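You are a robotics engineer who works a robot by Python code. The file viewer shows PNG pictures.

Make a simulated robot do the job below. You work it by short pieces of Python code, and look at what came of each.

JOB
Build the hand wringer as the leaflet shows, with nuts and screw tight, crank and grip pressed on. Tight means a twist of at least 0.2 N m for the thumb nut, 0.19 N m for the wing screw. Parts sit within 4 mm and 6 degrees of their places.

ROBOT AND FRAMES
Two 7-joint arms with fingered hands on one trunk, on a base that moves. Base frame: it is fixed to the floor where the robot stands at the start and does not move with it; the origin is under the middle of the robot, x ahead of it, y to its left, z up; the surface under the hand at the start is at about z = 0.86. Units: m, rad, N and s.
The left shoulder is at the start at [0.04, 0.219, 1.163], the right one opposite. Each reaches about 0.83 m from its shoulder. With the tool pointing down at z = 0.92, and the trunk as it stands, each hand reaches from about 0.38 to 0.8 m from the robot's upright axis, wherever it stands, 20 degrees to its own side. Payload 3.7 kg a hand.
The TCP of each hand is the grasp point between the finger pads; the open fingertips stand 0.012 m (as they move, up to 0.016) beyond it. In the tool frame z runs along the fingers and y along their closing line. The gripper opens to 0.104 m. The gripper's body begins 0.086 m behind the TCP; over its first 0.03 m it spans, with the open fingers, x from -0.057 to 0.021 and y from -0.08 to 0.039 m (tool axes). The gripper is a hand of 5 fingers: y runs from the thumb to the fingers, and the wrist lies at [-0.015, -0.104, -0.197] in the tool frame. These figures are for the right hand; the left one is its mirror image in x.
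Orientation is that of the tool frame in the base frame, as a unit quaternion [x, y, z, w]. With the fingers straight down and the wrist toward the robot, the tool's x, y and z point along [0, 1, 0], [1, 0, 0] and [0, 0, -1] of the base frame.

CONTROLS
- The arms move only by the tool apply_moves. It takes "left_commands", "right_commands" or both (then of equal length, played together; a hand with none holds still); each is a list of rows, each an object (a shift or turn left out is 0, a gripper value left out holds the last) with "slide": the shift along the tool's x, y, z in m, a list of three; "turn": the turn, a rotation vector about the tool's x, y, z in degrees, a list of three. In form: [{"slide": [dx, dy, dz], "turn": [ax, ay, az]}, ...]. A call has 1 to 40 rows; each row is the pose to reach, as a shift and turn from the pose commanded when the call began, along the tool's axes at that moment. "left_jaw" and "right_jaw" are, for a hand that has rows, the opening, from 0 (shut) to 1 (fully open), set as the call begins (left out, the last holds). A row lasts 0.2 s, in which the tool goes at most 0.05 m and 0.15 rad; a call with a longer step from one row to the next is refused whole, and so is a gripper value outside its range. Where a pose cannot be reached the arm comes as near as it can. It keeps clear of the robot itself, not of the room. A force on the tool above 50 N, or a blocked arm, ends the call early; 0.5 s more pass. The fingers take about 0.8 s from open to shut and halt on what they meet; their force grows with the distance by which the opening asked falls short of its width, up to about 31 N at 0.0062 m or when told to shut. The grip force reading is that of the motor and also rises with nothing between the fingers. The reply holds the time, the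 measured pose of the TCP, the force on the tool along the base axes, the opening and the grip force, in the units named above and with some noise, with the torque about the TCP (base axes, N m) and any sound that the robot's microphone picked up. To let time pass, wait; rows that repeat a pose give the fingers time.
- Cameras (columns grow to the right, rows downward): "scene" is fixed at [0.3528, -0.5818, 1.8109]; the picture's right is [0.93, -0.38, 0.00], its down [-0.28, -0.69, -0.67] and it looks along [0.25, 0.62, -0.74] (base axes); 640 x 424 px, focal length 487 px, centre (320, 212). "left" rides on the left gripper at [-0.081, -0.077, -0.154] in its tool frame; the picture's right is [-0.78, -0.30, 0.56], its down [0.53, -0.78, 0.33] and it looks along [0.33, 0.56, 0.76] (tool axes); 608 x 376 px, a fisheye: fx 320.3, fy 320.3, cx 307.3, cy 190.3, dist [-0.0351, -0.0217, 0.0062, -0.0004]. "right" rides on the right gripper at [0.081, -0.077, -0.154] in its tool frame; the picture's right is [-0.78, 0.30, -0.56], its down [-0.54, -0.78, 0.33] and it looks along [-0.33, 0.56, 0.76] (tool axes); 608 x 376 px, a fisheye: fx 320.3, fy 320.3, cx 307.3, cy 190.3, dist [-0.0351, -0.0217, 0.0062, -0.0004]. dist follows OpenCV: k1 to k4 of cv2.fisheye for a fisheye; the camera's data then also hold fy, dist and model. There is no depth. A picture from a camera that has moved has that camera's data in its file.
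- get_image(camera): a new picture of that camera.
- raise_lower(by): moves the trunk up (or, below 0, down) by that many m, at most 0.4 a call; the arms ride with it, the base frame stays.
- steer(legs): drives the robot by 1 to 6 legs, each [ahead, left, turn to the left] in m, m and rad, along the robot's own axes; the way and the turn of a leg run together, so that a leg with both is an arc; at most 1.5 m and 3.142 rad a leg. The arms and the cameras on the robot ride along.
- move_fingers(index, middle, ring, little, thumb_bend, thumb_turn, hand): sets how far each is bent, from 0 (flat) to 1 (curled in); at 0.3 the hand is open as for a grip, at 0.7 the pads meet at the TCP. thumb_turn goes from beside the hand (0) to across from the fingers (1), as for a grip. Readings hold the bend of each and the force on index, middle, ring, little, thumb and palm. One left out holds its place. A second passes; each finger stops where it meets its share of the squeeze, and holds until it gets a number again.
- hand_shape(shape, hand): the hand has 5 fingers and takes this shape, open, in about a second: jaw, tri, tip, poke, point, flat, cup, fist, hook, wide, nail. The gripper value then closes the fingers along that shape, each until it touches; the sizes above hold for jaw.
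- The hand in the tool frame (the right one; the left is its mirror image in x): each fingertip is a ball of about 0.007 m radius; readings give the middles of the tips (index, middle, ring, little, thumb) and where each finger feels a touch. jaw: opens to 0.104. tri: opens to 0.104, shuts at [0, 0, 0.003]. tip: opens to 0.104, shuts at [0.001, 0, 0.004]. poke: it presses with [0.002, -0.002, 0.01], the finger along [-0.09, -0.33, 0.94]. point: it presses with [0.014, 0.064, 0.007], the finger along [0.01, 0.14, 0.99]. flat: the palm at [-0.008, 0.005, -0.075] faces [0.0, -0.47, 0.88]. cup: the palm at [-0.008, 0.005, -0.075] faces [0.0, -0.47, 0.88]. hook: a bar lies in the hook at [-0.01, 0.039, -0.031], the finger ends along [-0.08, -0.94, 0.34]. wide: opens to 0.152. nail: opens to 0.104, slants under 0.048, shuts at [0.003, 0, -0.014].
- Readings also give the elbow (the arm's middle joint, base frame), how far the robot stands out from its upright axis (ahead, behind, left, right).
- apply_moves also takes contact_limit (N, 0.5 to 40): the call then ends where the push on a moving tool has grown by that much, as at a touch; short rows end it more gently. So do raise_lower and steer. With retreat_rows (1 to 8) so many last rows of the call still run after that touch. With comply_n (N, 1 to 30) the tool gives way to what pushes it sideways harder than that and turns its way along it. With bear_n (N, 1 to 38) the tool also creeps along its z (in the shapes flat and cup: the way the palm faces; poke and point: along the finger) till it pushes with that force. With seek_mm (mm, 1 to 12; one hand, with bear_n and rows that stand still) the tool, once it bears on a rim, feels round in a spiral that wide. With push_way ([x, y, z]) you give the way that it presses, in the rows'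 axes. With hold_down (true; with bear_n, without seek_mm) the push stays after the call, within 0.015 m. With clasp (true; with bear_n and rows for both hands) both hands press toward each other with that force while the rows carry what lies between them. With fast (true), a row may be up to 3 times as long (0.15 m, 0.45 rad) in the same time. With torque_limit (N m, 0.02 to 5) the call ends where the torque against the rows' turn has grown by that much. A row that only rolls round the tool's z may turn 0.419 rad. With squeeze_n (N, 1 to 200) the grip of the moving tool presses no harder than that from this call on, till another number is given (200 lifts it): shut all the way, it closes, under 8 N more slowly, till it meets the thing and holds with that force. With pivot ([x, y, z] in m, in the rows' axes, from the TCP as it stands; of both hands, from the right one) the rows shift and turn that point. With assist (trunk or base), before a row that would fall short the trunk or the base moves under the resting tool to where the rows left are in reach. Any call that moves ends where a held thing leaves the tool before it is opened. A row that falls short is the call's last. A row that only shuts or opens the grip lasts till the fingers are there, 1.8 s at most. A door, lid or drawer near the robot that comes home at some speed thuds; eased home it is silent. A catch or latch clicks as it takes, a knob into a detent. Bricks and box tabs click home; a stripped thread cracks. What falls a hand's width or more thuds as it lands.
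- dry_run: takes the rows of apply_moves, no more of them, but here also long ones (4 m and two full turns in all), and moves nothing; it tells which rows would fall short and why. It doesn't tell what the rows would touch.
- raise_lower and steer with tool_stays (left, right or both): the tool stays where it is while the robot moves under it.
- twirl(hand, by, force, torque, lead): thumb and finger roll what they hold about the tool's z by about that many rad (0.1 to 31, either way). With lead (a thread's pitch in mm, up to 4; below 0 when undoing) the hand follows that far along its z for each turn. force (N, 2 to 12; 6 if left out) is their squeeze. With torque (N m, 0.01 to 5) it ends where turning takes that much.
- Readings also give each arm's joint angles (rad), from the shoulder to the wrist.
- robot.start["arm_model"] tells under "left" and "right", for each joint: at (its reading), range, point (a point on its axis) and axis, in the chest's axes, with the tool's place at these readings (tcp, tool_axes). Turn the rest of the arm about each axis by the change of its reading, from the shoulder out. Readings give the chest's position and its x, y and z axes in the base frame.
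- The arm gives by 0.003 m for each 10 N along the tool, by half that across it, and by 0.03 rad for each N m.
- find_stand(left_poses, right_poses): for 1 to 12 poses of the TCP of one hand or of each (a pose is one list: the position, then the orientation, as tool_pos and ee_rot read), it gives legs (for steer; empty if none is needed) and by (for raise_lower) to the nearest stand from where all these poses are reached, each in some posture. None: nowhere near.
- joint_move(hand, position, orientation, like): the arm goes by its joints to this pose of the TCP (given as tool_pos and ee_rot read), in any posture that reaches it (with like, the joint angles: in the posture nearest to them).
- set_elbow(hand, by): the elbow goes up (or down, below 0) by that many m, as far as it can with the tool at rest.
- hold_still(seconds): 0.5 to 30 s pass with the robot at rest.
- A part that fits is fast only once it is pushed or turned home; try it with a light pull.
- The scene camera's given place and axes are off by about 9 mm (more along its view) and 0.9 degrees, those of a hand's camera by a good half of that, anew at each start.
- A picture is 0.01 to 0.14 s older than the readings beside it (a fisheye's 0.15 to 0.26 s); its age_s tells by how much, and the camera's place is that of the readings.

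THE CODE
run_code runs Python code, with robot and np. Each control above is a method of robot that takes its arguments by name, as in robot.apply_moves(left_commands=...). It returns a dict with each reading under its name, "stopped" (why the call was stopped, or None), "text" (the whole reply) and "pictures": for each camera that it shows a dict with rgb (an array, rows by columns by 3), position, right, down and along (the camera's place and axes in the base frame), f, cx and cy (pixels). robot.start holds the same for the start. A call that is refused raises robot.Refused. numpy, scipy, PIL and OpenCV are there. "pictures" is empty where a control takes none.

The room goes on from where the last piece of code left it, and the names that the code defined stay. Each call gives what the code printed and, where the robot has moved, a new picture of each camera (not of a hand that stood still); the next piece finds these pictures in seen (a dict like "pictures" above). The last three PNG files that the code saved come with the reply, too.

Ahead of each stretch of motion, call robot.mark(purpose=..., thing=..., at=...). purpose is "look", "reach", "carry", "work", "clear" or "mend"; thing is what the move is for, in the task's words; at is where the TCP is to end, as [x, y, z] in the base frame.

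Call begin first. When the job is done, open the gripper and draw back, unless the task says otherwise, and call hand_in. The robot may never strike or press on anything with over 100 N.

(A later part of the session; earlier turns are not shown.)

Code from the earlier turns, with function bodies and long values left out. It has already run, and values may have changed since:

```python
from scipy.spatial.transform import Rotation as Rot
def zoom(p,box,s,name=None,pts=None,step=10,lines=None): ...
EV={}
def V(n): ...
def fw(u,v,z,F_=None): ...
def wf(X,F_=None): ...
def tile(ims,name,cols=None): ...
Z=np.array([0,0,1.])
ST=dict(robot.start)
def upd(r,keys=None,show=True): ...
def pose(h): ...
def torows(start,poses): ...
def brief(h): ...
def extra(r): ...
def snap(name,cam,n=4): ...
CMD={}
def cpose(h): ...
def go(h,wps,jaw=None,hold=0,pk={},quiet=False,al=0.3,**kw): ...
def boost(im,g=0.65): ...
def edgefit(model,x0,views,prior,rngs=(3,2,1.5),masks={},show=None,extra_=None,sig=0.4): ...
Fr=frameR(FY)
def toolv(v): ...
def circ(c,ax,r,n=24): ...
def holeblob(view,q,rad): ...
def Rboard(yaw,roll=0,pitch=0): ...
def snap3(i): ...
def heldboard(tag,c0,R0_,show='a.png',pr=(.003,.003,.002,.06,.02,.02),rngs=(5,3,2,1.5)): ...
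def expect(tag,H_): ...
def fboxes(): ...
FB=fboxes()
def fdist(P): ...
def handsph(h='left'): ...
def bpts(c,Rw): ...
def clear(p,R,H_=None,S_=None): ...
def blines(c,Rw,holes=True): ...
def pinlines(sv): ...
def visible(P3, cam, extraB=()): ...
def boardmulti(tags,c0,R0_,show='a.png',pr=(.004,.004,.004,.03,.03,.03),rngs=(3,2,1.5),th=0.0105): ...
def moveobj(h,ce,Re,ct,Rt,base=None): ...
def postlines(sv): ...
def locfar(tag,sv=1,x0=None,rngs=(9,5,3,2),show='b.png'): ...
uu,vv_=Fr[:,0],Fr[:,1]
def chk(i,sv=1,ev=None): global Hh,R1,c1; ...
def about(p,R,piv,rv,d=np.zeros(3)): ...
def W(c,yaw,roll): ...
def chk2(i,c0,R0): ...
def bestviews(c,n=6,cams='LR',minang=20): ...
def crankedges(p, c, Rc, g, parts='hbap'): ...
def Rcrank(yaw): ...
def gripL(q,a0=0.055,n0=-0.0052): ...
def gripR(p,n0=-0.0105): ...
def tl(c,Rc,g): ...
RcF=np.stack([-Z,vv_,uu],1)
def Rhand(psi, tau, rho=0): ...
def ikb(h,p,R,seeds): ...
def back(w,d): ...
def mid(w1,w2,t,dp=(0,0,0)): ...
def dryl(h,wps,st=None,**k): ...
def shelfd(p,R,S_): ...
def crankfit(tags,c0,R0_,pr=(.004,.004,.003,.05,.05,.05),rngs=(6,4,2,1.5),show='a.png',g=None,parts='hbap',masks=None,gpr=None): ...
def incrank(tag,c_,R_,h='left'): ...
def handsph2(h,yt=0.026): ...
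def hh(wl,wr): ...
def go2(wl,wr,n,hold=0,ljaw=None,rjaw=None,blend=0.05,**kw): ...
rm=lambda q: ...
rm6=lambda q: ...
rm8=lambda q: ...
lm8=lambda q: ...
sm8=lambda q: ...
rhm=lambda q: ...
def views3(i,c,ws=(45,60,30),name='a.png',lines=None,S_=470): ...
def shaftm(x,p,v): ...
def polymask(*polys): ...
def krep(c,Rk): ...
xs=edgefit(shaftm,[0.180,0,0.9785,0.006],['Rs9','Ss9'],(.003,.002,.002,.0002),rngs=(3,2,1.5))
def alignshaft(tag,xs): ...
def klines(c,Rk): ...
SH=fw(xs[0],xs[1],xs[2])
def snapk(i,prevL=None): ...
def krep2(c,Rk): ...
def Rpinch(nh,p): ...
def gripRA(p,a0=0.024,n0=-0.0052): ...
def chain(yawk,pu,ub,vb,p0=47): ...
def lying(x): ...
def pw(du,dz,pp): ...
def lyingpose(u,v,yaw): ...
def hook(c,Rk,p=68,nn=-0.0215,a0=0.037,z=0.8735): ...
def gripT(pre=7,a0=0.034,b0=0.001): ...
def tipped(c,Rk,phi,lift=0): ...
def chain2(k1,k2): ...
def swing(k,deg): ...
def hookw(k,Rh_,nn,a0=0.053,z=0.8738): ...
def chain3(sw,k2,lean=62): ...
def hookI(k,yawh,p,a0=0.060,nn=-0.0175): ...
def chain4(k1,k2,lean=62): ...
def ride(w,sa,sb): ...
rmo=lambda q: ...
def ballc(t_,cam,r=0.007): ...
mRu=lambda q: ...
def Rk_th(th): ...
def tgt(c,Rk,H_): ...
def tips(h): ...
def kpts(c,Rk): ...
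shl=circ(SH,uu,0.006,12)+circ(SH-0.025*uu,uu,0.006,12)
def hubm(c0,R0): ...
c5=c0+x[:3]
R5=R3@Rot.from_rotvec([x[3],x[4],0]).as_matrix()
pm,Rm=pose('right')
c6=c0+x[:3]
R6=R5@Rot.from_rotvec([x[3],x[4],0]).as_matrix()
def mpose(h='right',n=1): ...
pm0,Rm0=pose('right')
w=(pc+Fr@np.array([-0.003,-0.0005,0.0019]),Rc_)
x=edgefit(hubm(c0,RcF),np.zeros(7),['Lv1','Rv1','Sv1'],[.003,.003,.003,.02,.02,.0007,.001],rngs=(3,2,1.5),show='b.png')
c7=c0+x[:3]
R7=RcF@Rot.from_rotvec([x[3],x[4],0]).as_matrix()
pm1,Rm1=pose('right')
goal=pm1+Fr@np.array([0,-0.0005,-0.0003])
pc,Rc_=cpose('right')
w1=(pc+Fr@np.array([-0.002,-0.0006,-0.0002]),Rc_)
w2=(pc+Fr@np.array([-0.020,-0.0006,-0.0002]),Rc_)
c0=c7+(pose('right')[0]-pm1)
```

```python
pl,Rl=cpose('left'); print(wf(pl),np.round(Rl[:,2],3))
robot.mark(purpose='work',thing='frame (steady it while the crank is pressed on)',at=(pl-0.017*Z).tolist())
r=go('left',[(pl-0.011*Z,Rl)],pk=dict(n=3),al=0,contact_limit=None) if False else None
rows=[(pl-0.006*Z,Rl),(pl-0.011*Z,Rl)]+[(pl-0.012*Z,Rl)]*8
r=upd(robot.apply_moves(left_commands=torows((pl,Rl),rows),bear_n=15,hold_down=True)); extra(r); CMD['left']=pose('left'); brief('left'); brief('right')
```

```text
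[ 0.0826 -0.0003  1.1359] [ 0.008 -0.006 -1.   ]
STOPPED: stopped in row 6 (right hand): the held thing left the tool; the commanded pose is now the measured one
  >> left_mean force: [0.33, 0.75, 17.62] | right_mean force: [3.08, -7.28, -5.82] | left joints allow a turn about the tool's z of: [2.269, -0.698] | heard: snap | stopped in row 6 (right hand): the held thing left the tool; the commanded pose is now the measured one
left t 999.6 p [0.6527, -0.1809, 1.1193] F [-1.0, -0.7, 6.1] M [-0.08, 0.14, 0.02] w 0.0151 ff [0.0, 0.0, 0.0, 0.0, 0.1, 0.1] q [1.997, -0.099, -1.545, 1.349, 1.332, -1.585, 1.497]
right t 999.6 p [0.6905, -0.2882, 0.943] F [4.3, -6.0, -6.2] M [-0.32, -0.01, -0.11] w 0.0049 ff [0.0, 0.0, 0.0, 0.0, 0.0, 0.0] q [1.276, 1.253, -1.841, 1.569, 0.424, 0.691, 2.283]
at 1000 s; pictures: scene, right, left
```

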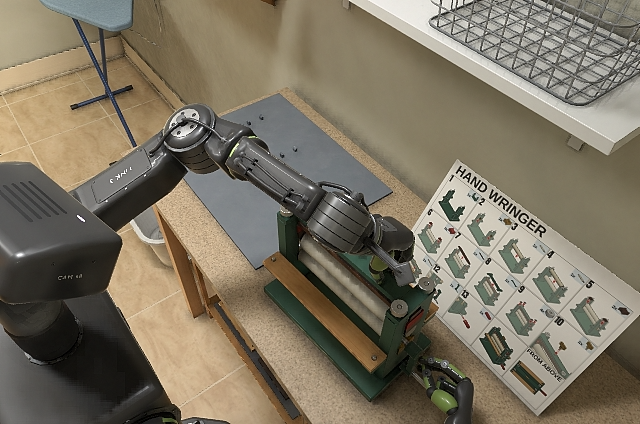

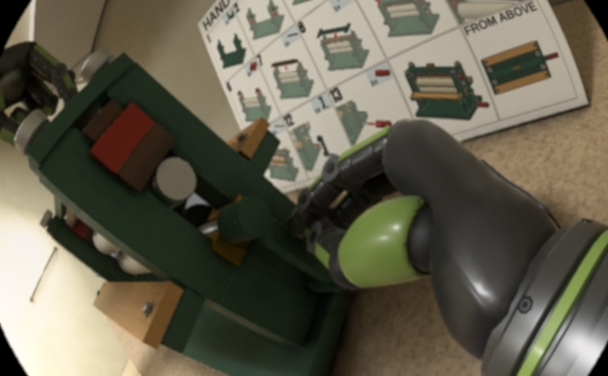

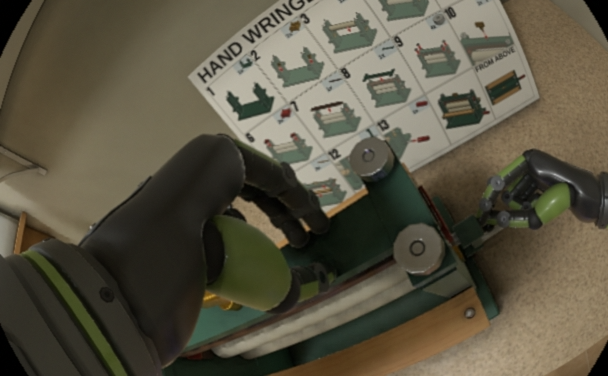

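```python
print(r['text'])
snapk('v3','Lv1')
views3('v3',SH-0.02*Z,ws=(70,110,45),lines=shl,S_=640)
```

```text
clock: 999.6
left_tool_pos: [0.6527, -0.1809, 1.1193]
left_ee_rot: [0.583, 0.813, 0.0, 0.009]
left_contact_force: [-1.0, -0.7, 6.1]
left_mean force: [0.33, 0.75, 17.62]
left_moment: [-0.08, 0.14, 0.02]
left_width: 0.0151
left_gripper_force: 0.0
left_shape: tri
left_bend: [0.64, 0.65, 0.95, 0.96, 0.64, 1.0]
left_finger forces: [0.0, 0.0, 0.0, 0.0, 0.1, 0.1]
left_fingertips: [[-0.0091, 0.0138, 0.004], [0.0089, 0.014, 0.004], [0.0255, -0.0069, -0.0551], [0.0366, -0.0082, -0.0627], [0.0, -0.016, 0.0031]]
left_joint angles: [1.997, -0.099, -1.545, 1.349, 1.332, -1.585, 1.497]
left_elbow: [0.4189, 0.0688, 1.2888]
right_tool_pos: [0.6905, -0.2882, 0.943]
right_ee_rot: [0.448, 0.621, 0.387, -0.513]
right_contact_force: [4.3, -6.0, -6.2]
right_mean force: [3.08, -7.28, -5.82]
right_moment: [-0.32, -0.01, -0.11]
right_width: 0.0049
right_gripper_force: 14.2
right_shape: tri
right_bend: [0.71, 0.73, 1.0, 1.0, 0.77, 1.0]
right_finger forces: [0.0, 0.0, 0.0, 0.0, 0.0, 0.0]
right_fingertips: [[0.0096, 0.0061, 0.0019], [-0.0098, 0.0008, -0.0014], [-0.0243, -0.0044, -0.0651], [-0.0373, -0.0043, -0.0708], [0.0017, 0.0074, -0.0039]]
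right_joint angles: [1.276, 1.253, -1.841, 1.569, 0.424, 0.691, 2.283]
right_elbow: [0.4359, -0.6363, 1.1154]
left joints allow a turn about the tool's z of: [2.269, -0.698]
trunk travel left (down, up): [-0.395, 0.077]
robot x, y, heading: [0.152, -0.1814, 0.267]
stands out: [0.54, 0.347, 0.275, 0.58]
chest position: [0.1545, -0.183, 1.157]
chest axes: [[0.9629, 0.2697, -0.003], [-0.2697, 0.9629, 0.0029], [0.0036, -0.002, 1.0]]
heard: snap
stopped in row 6 (right hand): the held thing left the tool; the commanded pose is now the measured one
Rv3 n 64 EV mm [0.3 6.3 1.3] deg [-0.09 -0.07  0.1 ] med px 0.14
Lv3 n 54 EV mm [-0.9  6.  -7. ] deg [-0.86 -0.01 -1.41] med px 0.37
at 1000 s; pictures: a.png
```

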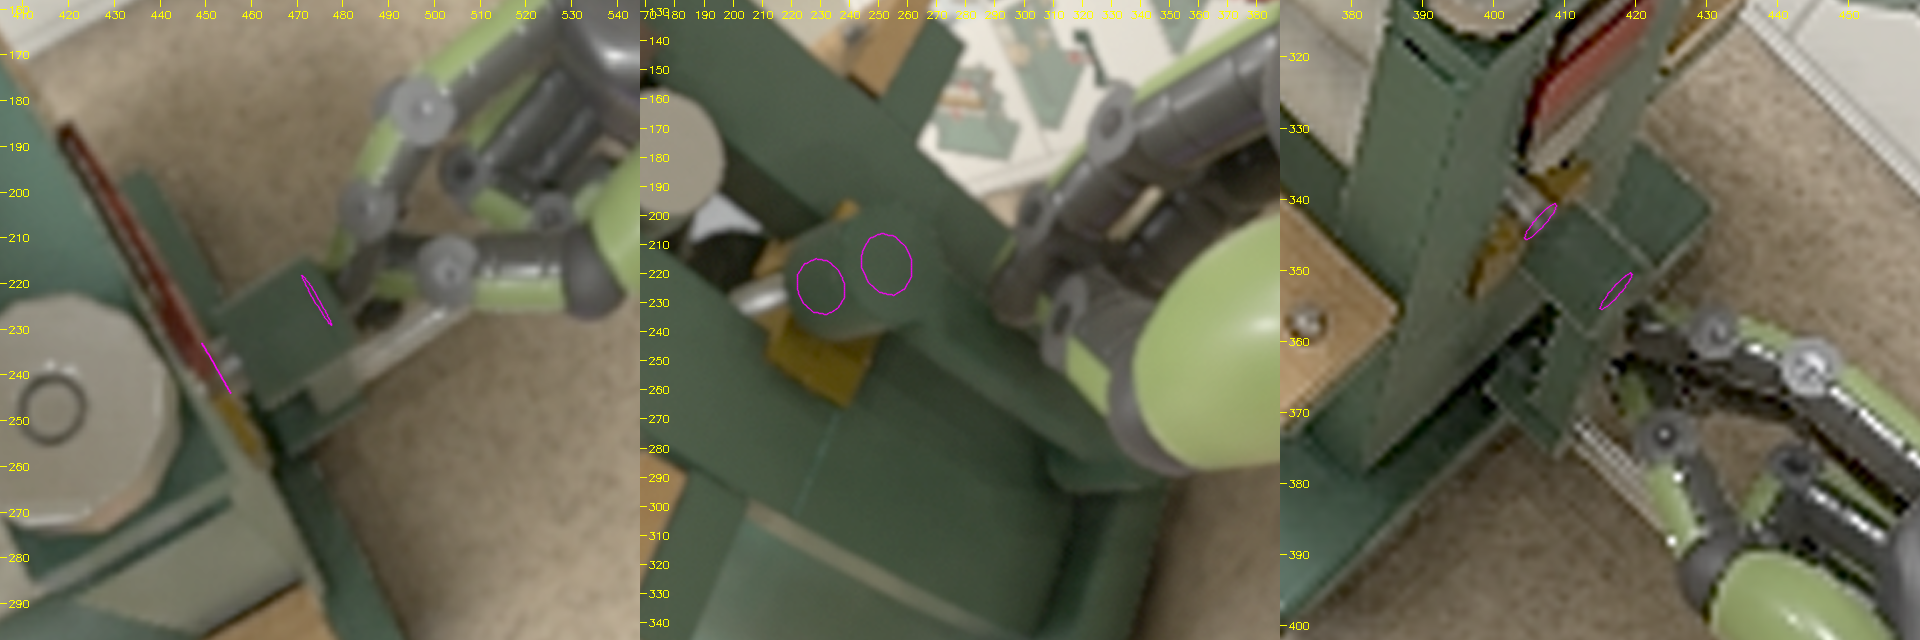

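```python
r=upd(robot.hold_still(seconds=0.5)); extra(r); brief('left'); brief('right'); print(ST['right_fingertips'])
CMD['right']=pose('right'); CMD['left']=pose('left')
snapk('v4','Lv1')
c0=fw(0.183,-0.0015,0.9812)
views3('v4',SH-0.03*Z,ws=(60,90,35),lines=klines(c0,RcF),S_=640)
```

```text
>> left_mean force: [-0.52, -0.57, 3.55] | right_mean force: [2.64, -4.63, -4.34]
left t 1000.4 p [0.6536, -0.1826, 1.1189] F [-1.5, -0.9, 6.1] M [-0.04, 0.11, -0.03] w 0.0153 ff [0.0, 0.0, 0.0, 0.0, 0.1, 0.0] q [1.995, -0.099, -1.545, 1.347, 1.332, -1.585, 1.496]
right t 1000.4 p [0.6911, -0.2896, 0.9431] F [8.1, -1.4, -7.9] M [-0.56, 0.02, -0.28] w 0.0001 ff [0.0, 0.0, 0.0, 0.0, 0.0, 0.0] q [1.278, 1.253, -1.84, 1.567, 0.422, 0.691, 2.283]
[[0.0091, 0.0046, 0.0023], [-0.0094, -0.0017, -0.0002], [-0.0251, -0.0069, -0.0577], [-0.0367, -0.0087, -0.0637], [0.0011, 0.0093, -0.0032]]
Rv4 n 53 EV mm [-1.3  5.5  1.5] deg [-0.03 -0.17  0.07] med px 0.06
Lv4 n 40 EV mm [-1.8 -2.4 -0.3] deg [0.28 0.05 0.03] med px 0.11
at 1001 s; pictures: scene, right, a.png
```

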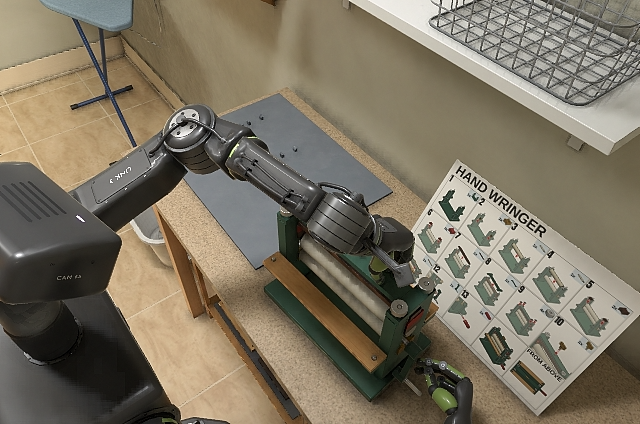

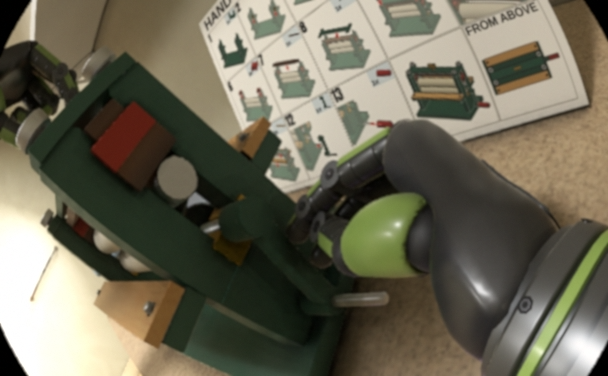

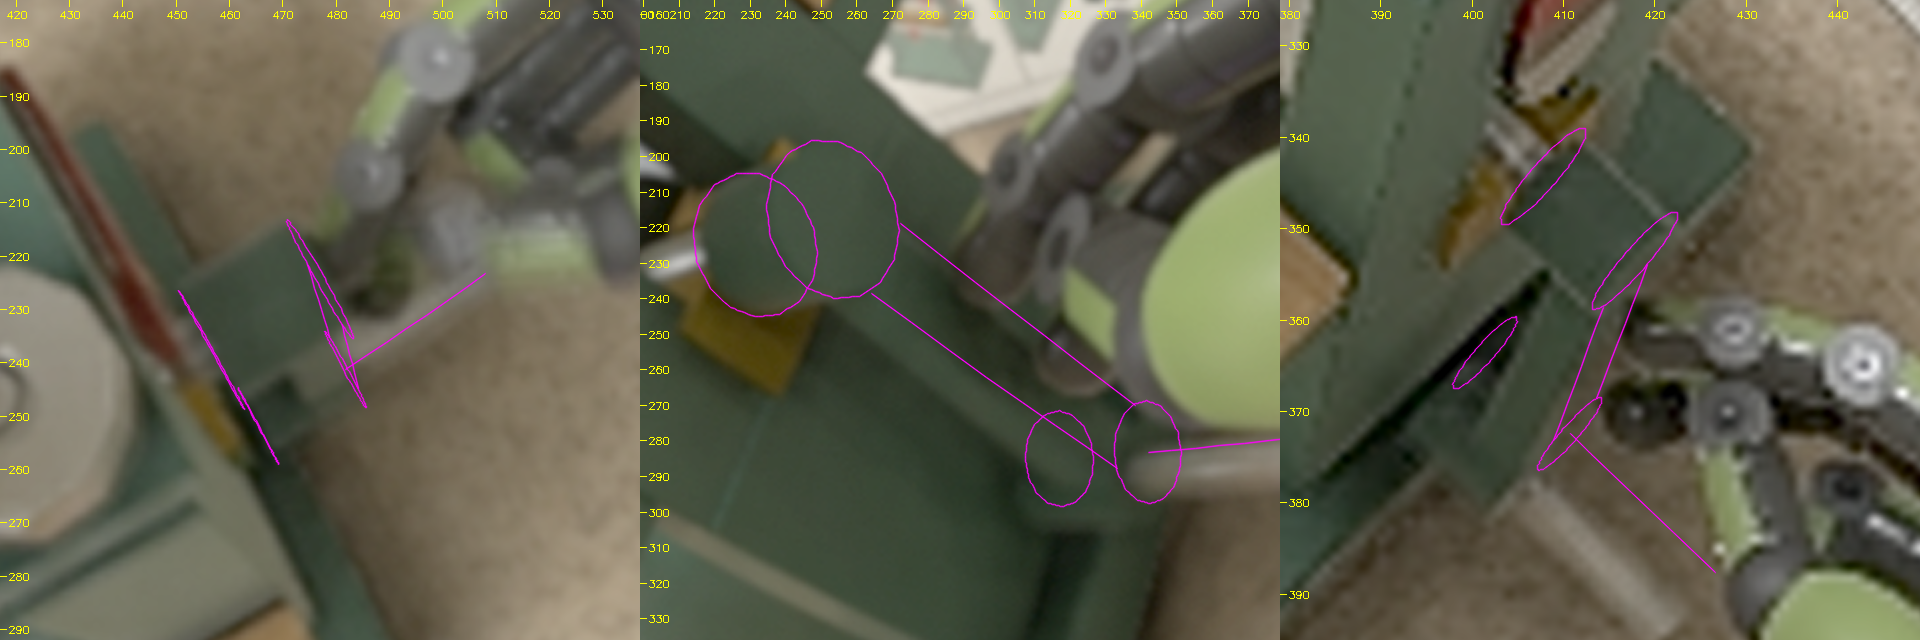

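```python
pv,Rv=toolv('Rv4'); pm,Rm=pose('right'); off=pv-pm; print('off',np.round(Fr.T@off*1000,1),wf(pv),np.round(Fr.T@Rm,2))
Rp=Rm1.copy()
tp=fw(0.183+0.0125+0.010,-0.0015,0.9812-0.002)-off
w1=(pm+0.010*uu+0.008*Z,Rp); w2=(tp,Rp)
robot.mark(purpose='reach',thing='crank hub (to press it home)',at=tp.tolist())
r=go('right',[w1,w2],jaw=0.07,hold=4,pk=dict(n=6,blend=0.01),al=0,squeeze_n=10)
brief('left'); print(ST['right_fingertips'])
snapk('v5','Lv4')
views3('v5',SH-0.03*Z,ws=(60,90,35),lines=klines(c0,RcF),S_=640)
```

```text
off [-6.3  2.8  1.8] [0.1901 0.0048 0.9449] [[-0.17  0.03 -0.98]
 [-0.02  1.    0.03]
 [ 0.98  0.02 -0.17]]
  >> left_mean force: [-0.87, 0.32, 3.67] | right_mean force: [-0.3, -0.12, 0.09] | right joints allow a turn about the tool's z of: [0.349, -1.571]
right t 1003.6 p [0.6902, -0.3025, 0.9808] F [1.1, -0.8, 0.0] M [-0.01, 0.0, 0.03] w 0.0079 ff [0.0, 0.0, 0.1, 0.1, 0.0, 0.1] q [1.358, 1.312, -1.843, 1.59, 0.335, 0.735, 2.4]
  err mm [0.1 3.7 3.4] deg [ 0.33 -0.32  0.44]
left t 1003.6 p [0.6526, -0.1824, 1.1203] F [-0.7, 0.0, 1.7] M [0.0, 0.01, -0.04] w 0.0153 ff [0.0, 0.1, 0.1, 0.1, 0.1, 0.1] q [1.995, -0.103, -1.546, 1.342, 1.332, -1.585, 1.494]
[[0.0083, 0.0097, 0.0042], [-0.0086, 0.0108, 0.0038], [-0.0249, -0.0076, -0.0551], [-0.037, -0.0074, -0.0617], [-0.0004, -0.0107, 0.0032]]
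Rv5 n 53 EV mm [-0.1  4.3  1.1] deg [0.05 0.03 0.22] med px 0.12
Lv5 n 42 EV mm [-0.4 -1.2  0.1] deg [0.32 0.15 0.04] med px 0.16
at 1004 s; pictures: scene, right, a.png
```

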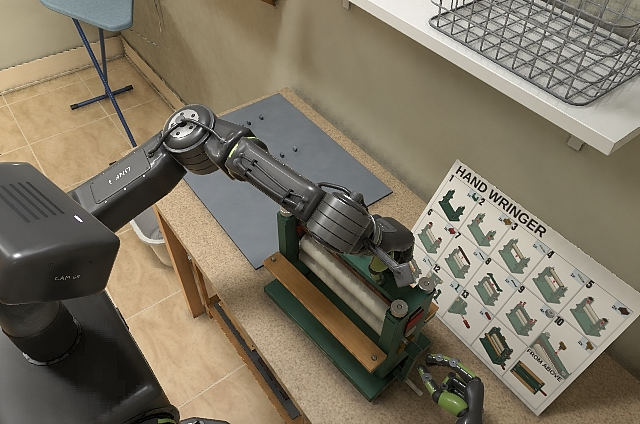

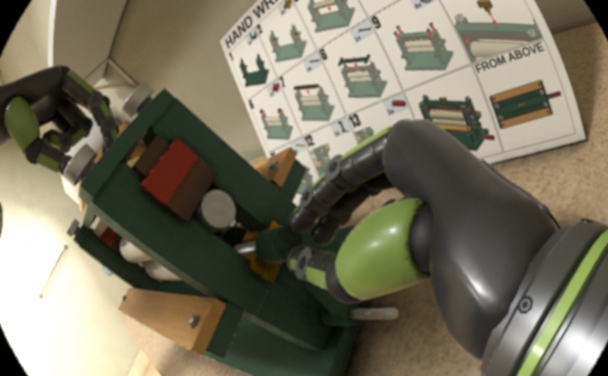

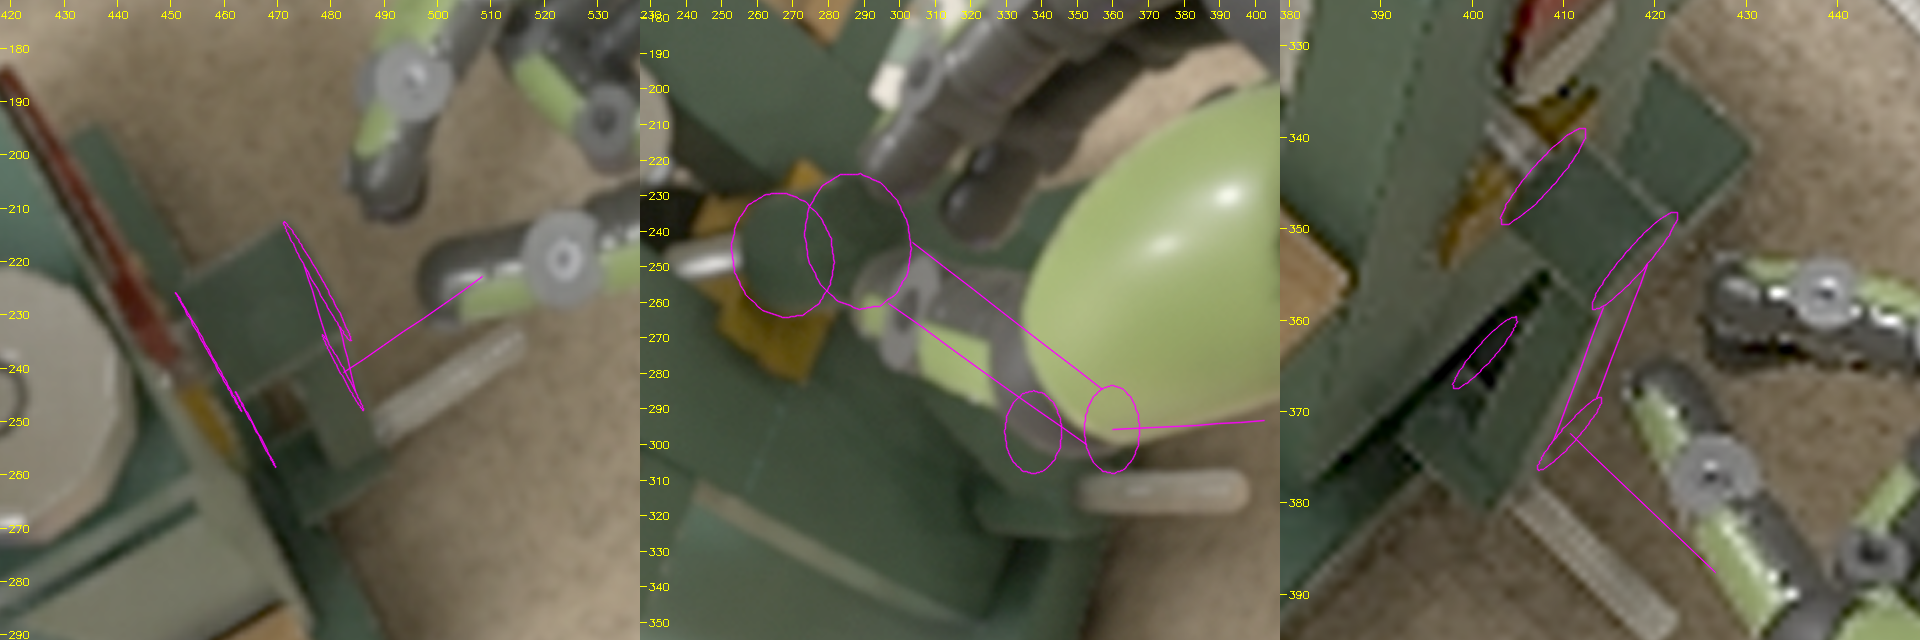

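```python
Rk15=Rot.from_rotvec(np.radians(-15)*uu).as_matrix()@RcF
if (Fr.T@Rk15[:,0])[1]>0: Rk15=Rot.from_rotvec(np.radians(15)*uu).as_matrix()@RcF
ck,Rk_=crankfit(['Lv5','Rv5','Sv5'],c0,Rk15,pr=(.003,.003,.002,.03,.03,.08),rngs=(4,3,2,1.5),parts='hbp',show='b.png',masks={'Rv5':lambda q:(q[:,1]>300)|(q[:,0]<283),'Lv5':lambda q:q[:,0]>0})
print(wf(ck),np.round(Fr.T@Rk_,3))
ims=[]
for n,box,s in(('Lv5',(180,200,520,376),3.2),('Sv5',(270,200,440,400),3.5)):
    vv=dict(V(n)); vv['rgb']=boost(vv['rgb'],0.6); ims.append(zoom(vv,box,s))
tile(ims,'a.png')
print(FB)
```

```text
n {'Lv5': 46, 'Rv5': 42, 'Sv5': 44} med res px 0.34
[ 0.1832 -0.0005  0.9805] [[-0.008 -0.012  1.   ]
 [-0.215  0.976  0.01 ]
 [-0.976 -0.215 -0.01 ]]
{'base': ((-163, -88, 862), (163, 88, 882.8)), 'postL': ((-151.6, -48.2, 880), (-128, 48.2, 1107)), 'nutsL': ((-154.8, -51, 1107), (-124.80000000000001, 51, 1122)), 'brkL': ((-151.6, -86.5, 972), (-128, 86.5, 984.3)), 'pinL-1': ((-143.8, -74.8, 984), (-135.8, -66.8, 997)), 'pinL1': ((-143.8, 66.8, 984), (-135.8, 74.8, 997)), 'postR': ((128, -48.2, 880), (151.6, 48.2, 1107)), 'nutsR': ((124.80000000000001, -51, 1107), (154.8, 51, 1122)), 'brkR': ((128, -86.5, 972), (151.6, 86.5, 984.3)), 'pinR-1': ((135.8, -74.8, 984), (143.8, -66.8, 997)), 'pinR1': ((135.8, 66.8, 984), (143.8, 74.8, 997)), 'top': ((-140, -20, 1090), (140, 20, 1107)), 'wood': ((-150, -13, 1060), (150, 13, 1085)), 'wing': ((-27, -10, 1107), (27, 10, 1140)), 'bdN': ((-152, -91, 984), (152, -51, 994.5)), 'bdF': ((-152, 51, 984), (152, 91, 994.5)), 'shaft': ((150, -6, 972.5), (181, 6, 984.5))}
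at 1004 s; pictures: b.png, a.png
```

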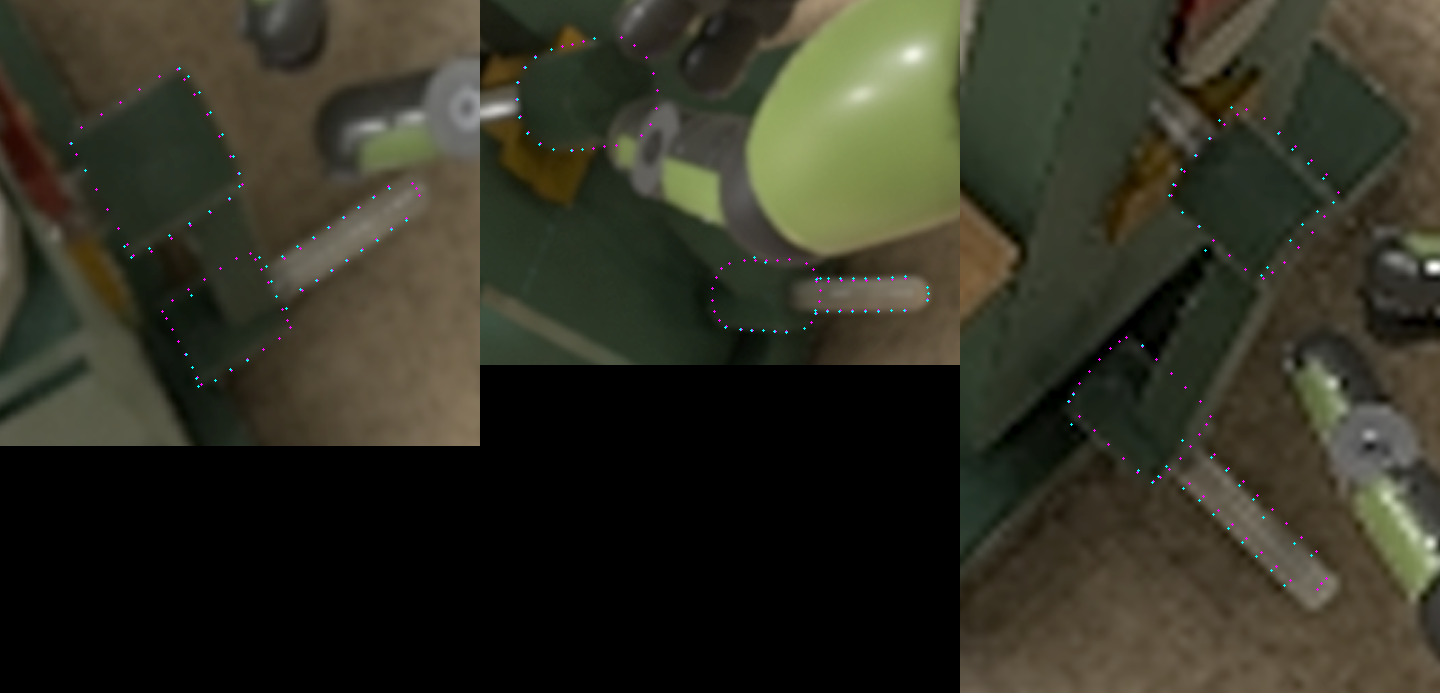

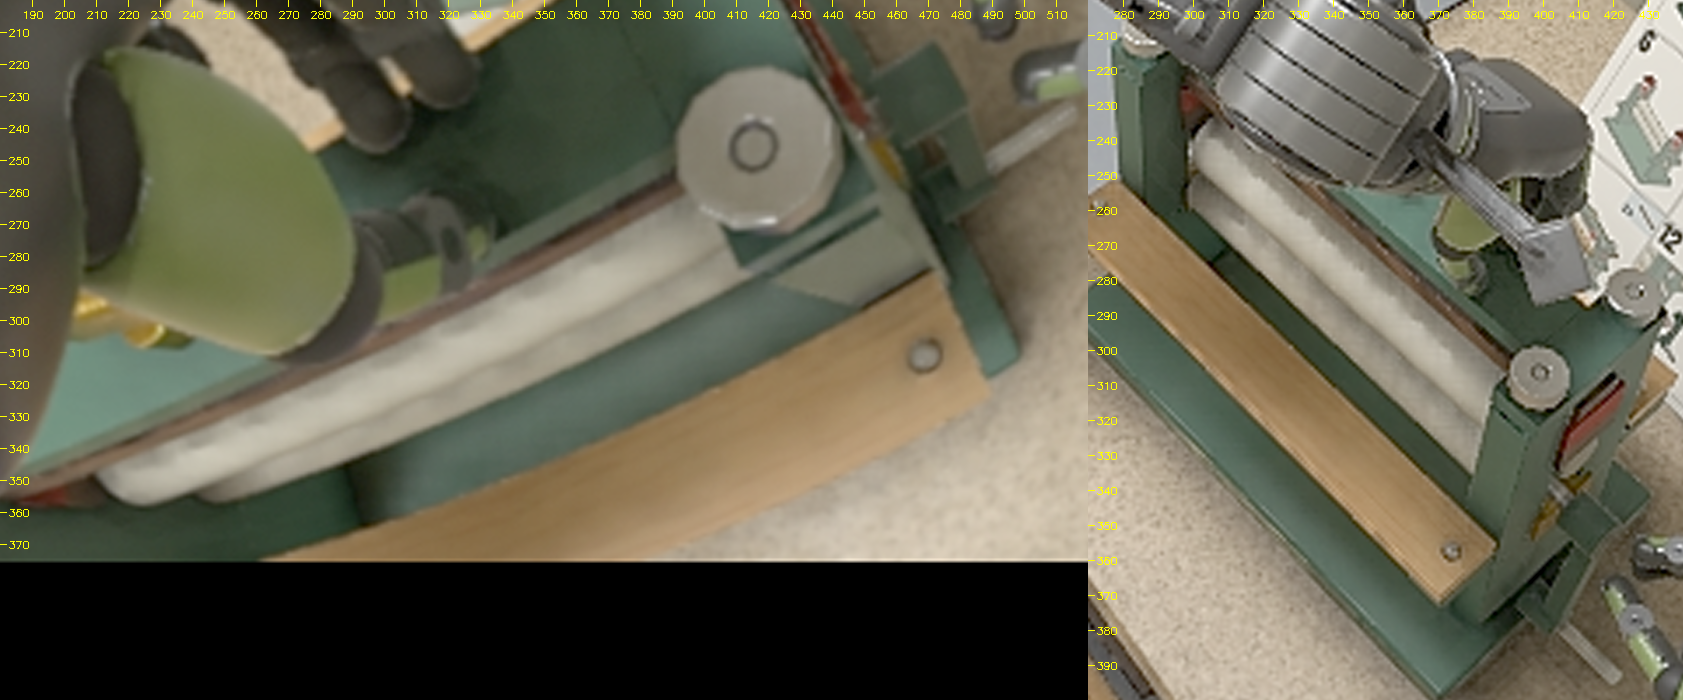

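```python
ims=[]
for n in('Su9','Sv2','Sv3','Sv5'):
    vv=dict(V(n)); ims.append(zoom(vv,(288,228,338,288),8))
tile(ims,'a.png')
ims=[]
for n in('Su9','Sv2','Sv3','Sv5'):
    vv=dict(V(n)); vv['rgb']=boost(vv['rgb'],0.6); ims.append(zoom(vv,(388,310,438,385),8))
tile(ims,'b.png')
ims=[]
for n in('Lv2','Lv5'):
    vv=dict(V(n)); ims.append(zoom(vv,(190,250,440,376),3.7))
tile(ims,'c.png')
```

```text
at 1004 s; pictures: a.png, b.png, c.png
```

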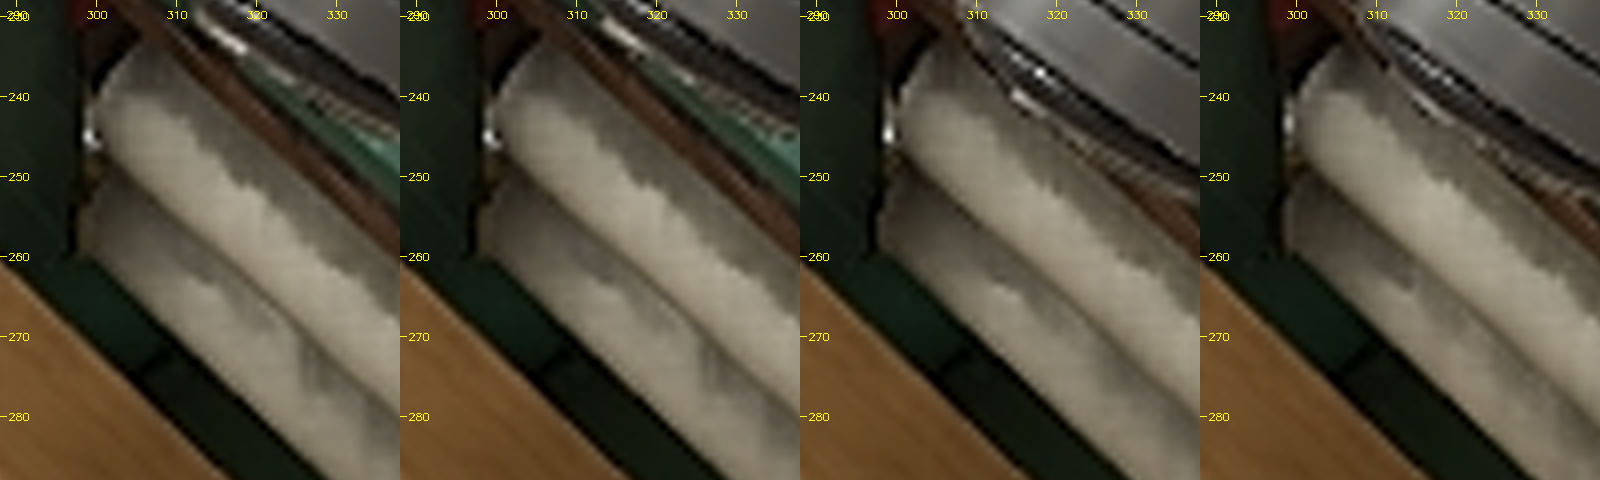

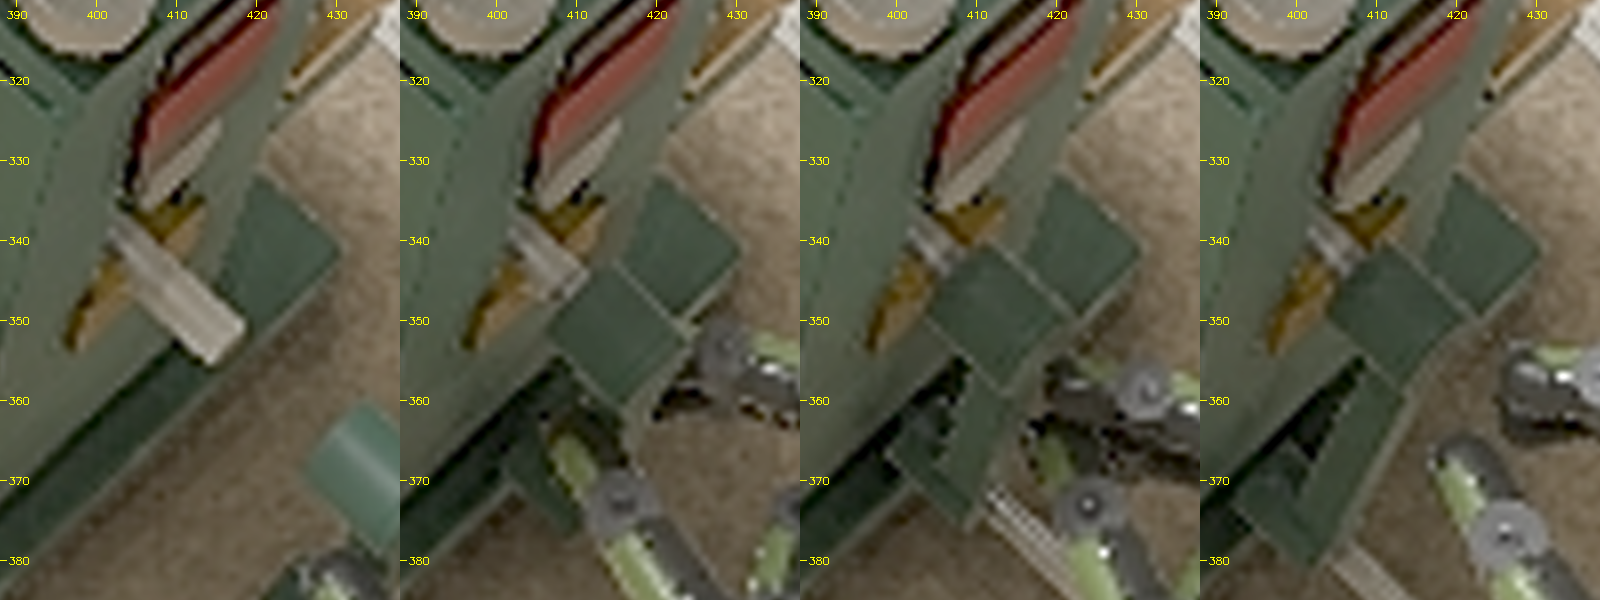

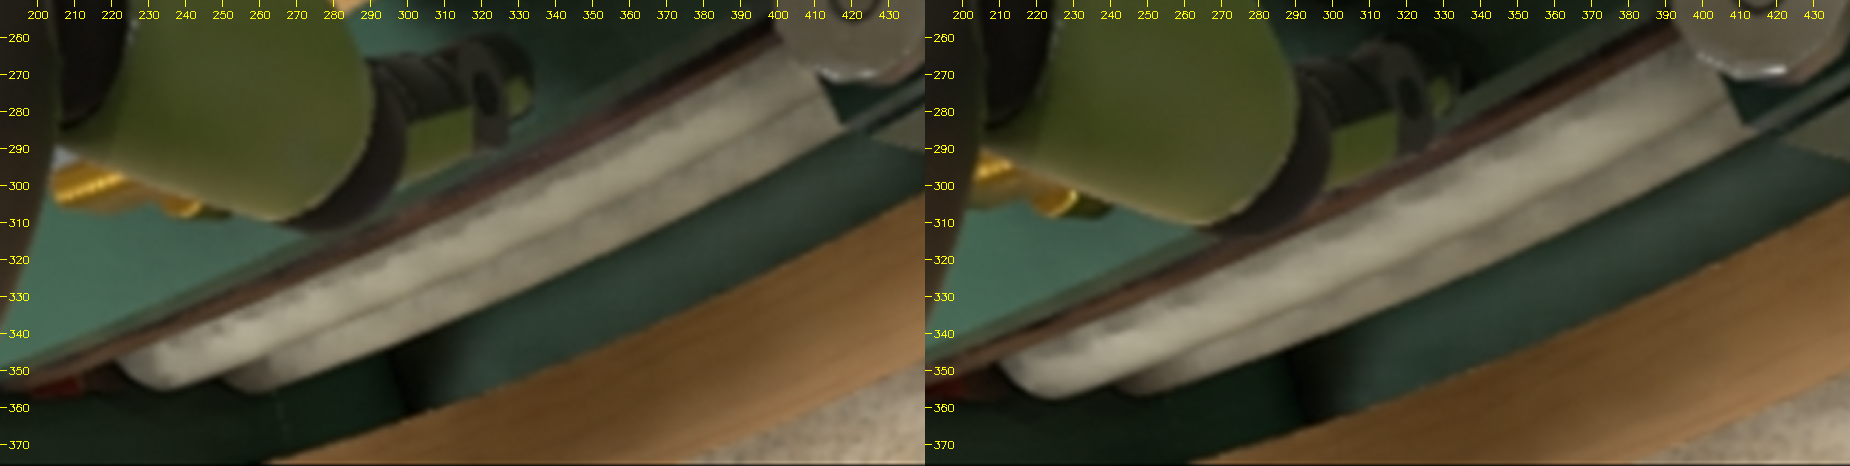

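```python
pv,Rv=toolv('Rv5'); pm,Rm=pose('right'); off=pv-pm; print(wf(pv),np.round(Fr.T@Rm,2))
pl,Rl=cpose('left')
robot.mark(purpose='work',thing='frame (steady it while the crank is pressed on)',at=pl.tolist())
r=upd(robot.apply_moves(left_commands=torows((pl,Rl),[(pl,Rl)]*5),bear_n=14,hold_down=True)); extra(r); CMD['left']=pose('left'); brief('left'); brief('right')
tp=fw(0.1832+0.0125+0.003,-0.0015-0.0015,0.9812+0.001)-off
robot.mark(purpose='work',thing='crank (press it home)',at=(tp-0.003*uu).tolist())
r=go('right',[(tp,Rm)],jaw=0.025,hold=2,pk=dict(n=2),al=0)
print(ST['right_fingertips']); brief('left')
snap('Rv6','right'); EV['Rv6']=EV['Rv5'].copy(); pv,Rv=toolv('Rv6'); print(np.round([wf(pv+Rv@t) for t in np.array(ST['right_fingertips'])[[0,1,4]]],4))
```

```text
[ 0.2037 -0.0033  0.9812] [[-0.16  0.   -0.99]
 [-0.04  1.    0.01]
 [ 0.99  0.04 -0.16]]
  >> left_mean force: [-1.18, 0.34, 11.2] | left_still pressing with: 14 | left_touch: [[-0.0086, 0.0144, 0.0124], [0.0122, 0.0121, 0.012], -, -, [-0.0028, -0.0182, 0.0107]] | right_mean force: [0.09, -0.05, 0.1] | left joints allow a turn about the tool's z of: [2.269, -0.698]
left t 1004.9 p [0.6528, -0.1827, 1.1199] F [-1.4, -0.8, 9.2] M [-0.01, 0.12, 0.0] w 0.0161 ff [0.6, 0.4, 0.0, 0.0, 0.3, 0.0] q [1.99, -0.105, -1.546, 1.339, 1.326, -1.581, 1.496]
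right t 1004.9 p [0.6881, -0.3033, 0.9811] F [0.3, -0.8, 0.2] M [-0.03, -0.03, 0.01] w 0.0079 ff [0.0, 0.1, 0.1, 0.0, 0.0, 0.0] q [1.358, 1.311, -1.843, 1.587, 0.335, 0.737, 2.4]
  >> left_mean force: [-1.21, 0.44, 14.23] | left_still pressing with: 14 | left_touch: [[-0.0091, 0.0151, 0.0121], [0.0134, 0.0124, 0.0123], -, -, [-0.0025, -0.0178, 0.0099]] | right_mean force: [0.14, -0.09, -0.02] | right joints allow a turn about the tool's z of: [0.349, -1.571]
right t 1006.7 p [0.6863, -0.3007, 0.982] F [0.1, -0.3, 0.3] M [-0.02, 0.03, 0.01] w 0.0005 ff [0.0, 0.1, 0.0, 0.1, 0.0, 0.0] q [1.358, 1.309, -1.84, 1.599, 0.337, 0.723, 2.4]
  err mm [-2.6 -3.   0.2] deg [-0.  0. -0.]
[[0.0089, 0.008, 0.0043], [-0.0089, 0.0075, 0.0042], [-0.0249, -0.0076, -0.0551], [-0.037, -0.0074, -0.0617], [0.0003, -0.009, 0.0027]]
left t 1006.7 p [0.6529, -0.1828, 1.1199] F [-0.1, 1.5, 9.5] M [0.02, 0.11, -0.01] w 0.0161 ff [0.6, 0.4, 0.0, 0.0, 0.4, 0.0] q [1.99, -0.105, -1.546, 1.339, 1.326, -1.581, 1.496]
[[ 0.1954  0.0048  0.9911]
 [ 0.1984  0.005   0.9735]
 [ 0.1985 -0.0118  0.9821]]
at 1007 s; pictures: scene, right
```

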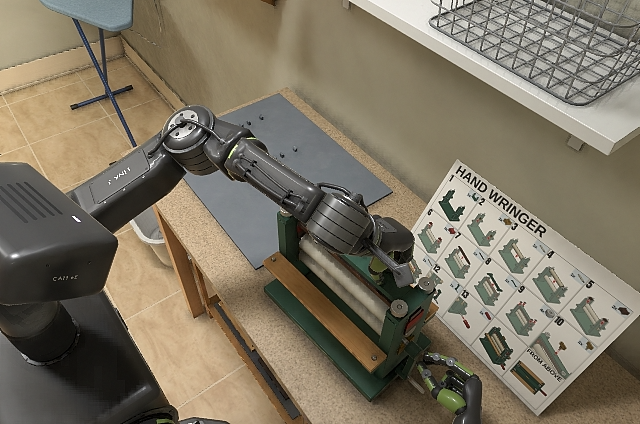

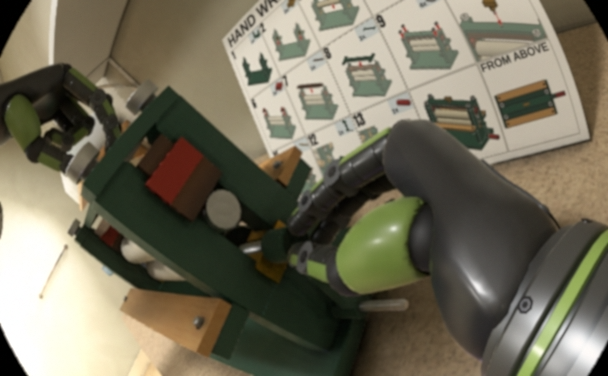

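```python
pc,Rc_=cpose('right'); pm0=pose('right')[0]
w=(pc-0.003*Z+0.0003*vv_,Rc_)
robot.mark(purpose='work',thing='crank (press it home)',at=(w[0]-0.006*uu).tolist())
r=upd(robot.apply_moves(right_commands=torows((pc,Rc_),[w]*9),bear_n=15,push_way=(Rc_.T@(-uu)).tolist())); extra(r); CMD['right']=pose('right'); brief('right'); brief('left')
print('moved',np.round(Fr.T@(pose('right')[0]-pm0)*1000,1),'F',np.round(Fr.T@np.array(ST['right_mean force']),1)); print(ST['right_fingertips'])
snapk('v7','Lv5')
ck7,Rk7=crankfit(['Lv7','Rv7','Sv7'],ck,Rk_,pr=(.003,.003,.002,.03,.03,.08),rngs=(4,3,2,1.5),parts='hbp',show='b.png',masks={'Rv7':lambda q:(q[:,1]>303)|(q[:,0]<283),'Lv7':lambda q:q[:,0]>0})
print(wf(ck7),np.round(Fr.T@Rk7,3))
```

```text
>> left_mean force: [-1.26, 0.11, 14.36] | left_still pressing with: 14 | left_touch: [[-0.0088, 0.015, 0.0117], [0.0129, 0.0116, 0.012], -, -, [-0.0031, -0.0183, 0.011]] | right_mean force: [6.46, -10.45, 2.38] | right_touch: [[0.007, 0.01, 0.0114], -, -, -, -] | right joints allow a turn about the tool's z of: [0.349, -1.745]
right t 1008.7 p [0.6872, -0.2906, 0.9804] F [8.1, -9.2, 3.3] M [0.0, 0.03, 0.16] w 0.0006 ff [0.9, 0.1, 0.0, 0.0, 0.0, 0.0] q [1.339, 1.304, -1.822, 1.635, 0.37, 0.667, 2.363]
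left t 1008.7 p [0.6535, -0.1852, 1.1191] F [-0.1, 0.7, 9.9] M [-0.01, 0.12, -0.01] w 0.0161 ff [0.6, 0.4, 0.1, 0.0, 0.4, 0.1] q [1.99, -0.096, -1.545, 1.347, 1.326, -1.581, 1.497]
moved [-9.3  4.1 -1.6] F [12.   2.7  2.4]
[[0.0089, 0.008, 0.0043], [-0.0089, 0.0075, 0.0042], [-0.0249, -0.0076, -0.0551], [-0.037, -0.0074, -0.0617], [0.0003, -0.009, 0.0027]]
Rv7 n 58 EV mm [-0.7  5.1 -0.1] deg [ 0.01 -0.07  0.32] med px 0.12
Lv7 n 41 EV mm [-0.5 -0.6  0.3] deg [ 0.02  0.05 -0.02] med px 0.18
n {'Lv7': 30, 'Rv7': 19, 'Sv7': 39} med res px 0.32
[ 0.1832 -0.0009  0.9803] [[-0.012  0.014  1.   ]
 [-0.196  0.981 -0.016]
 [-0.981 -0.196 -0.009]]
at 1009 s; pictures: scene, right, b.png
```

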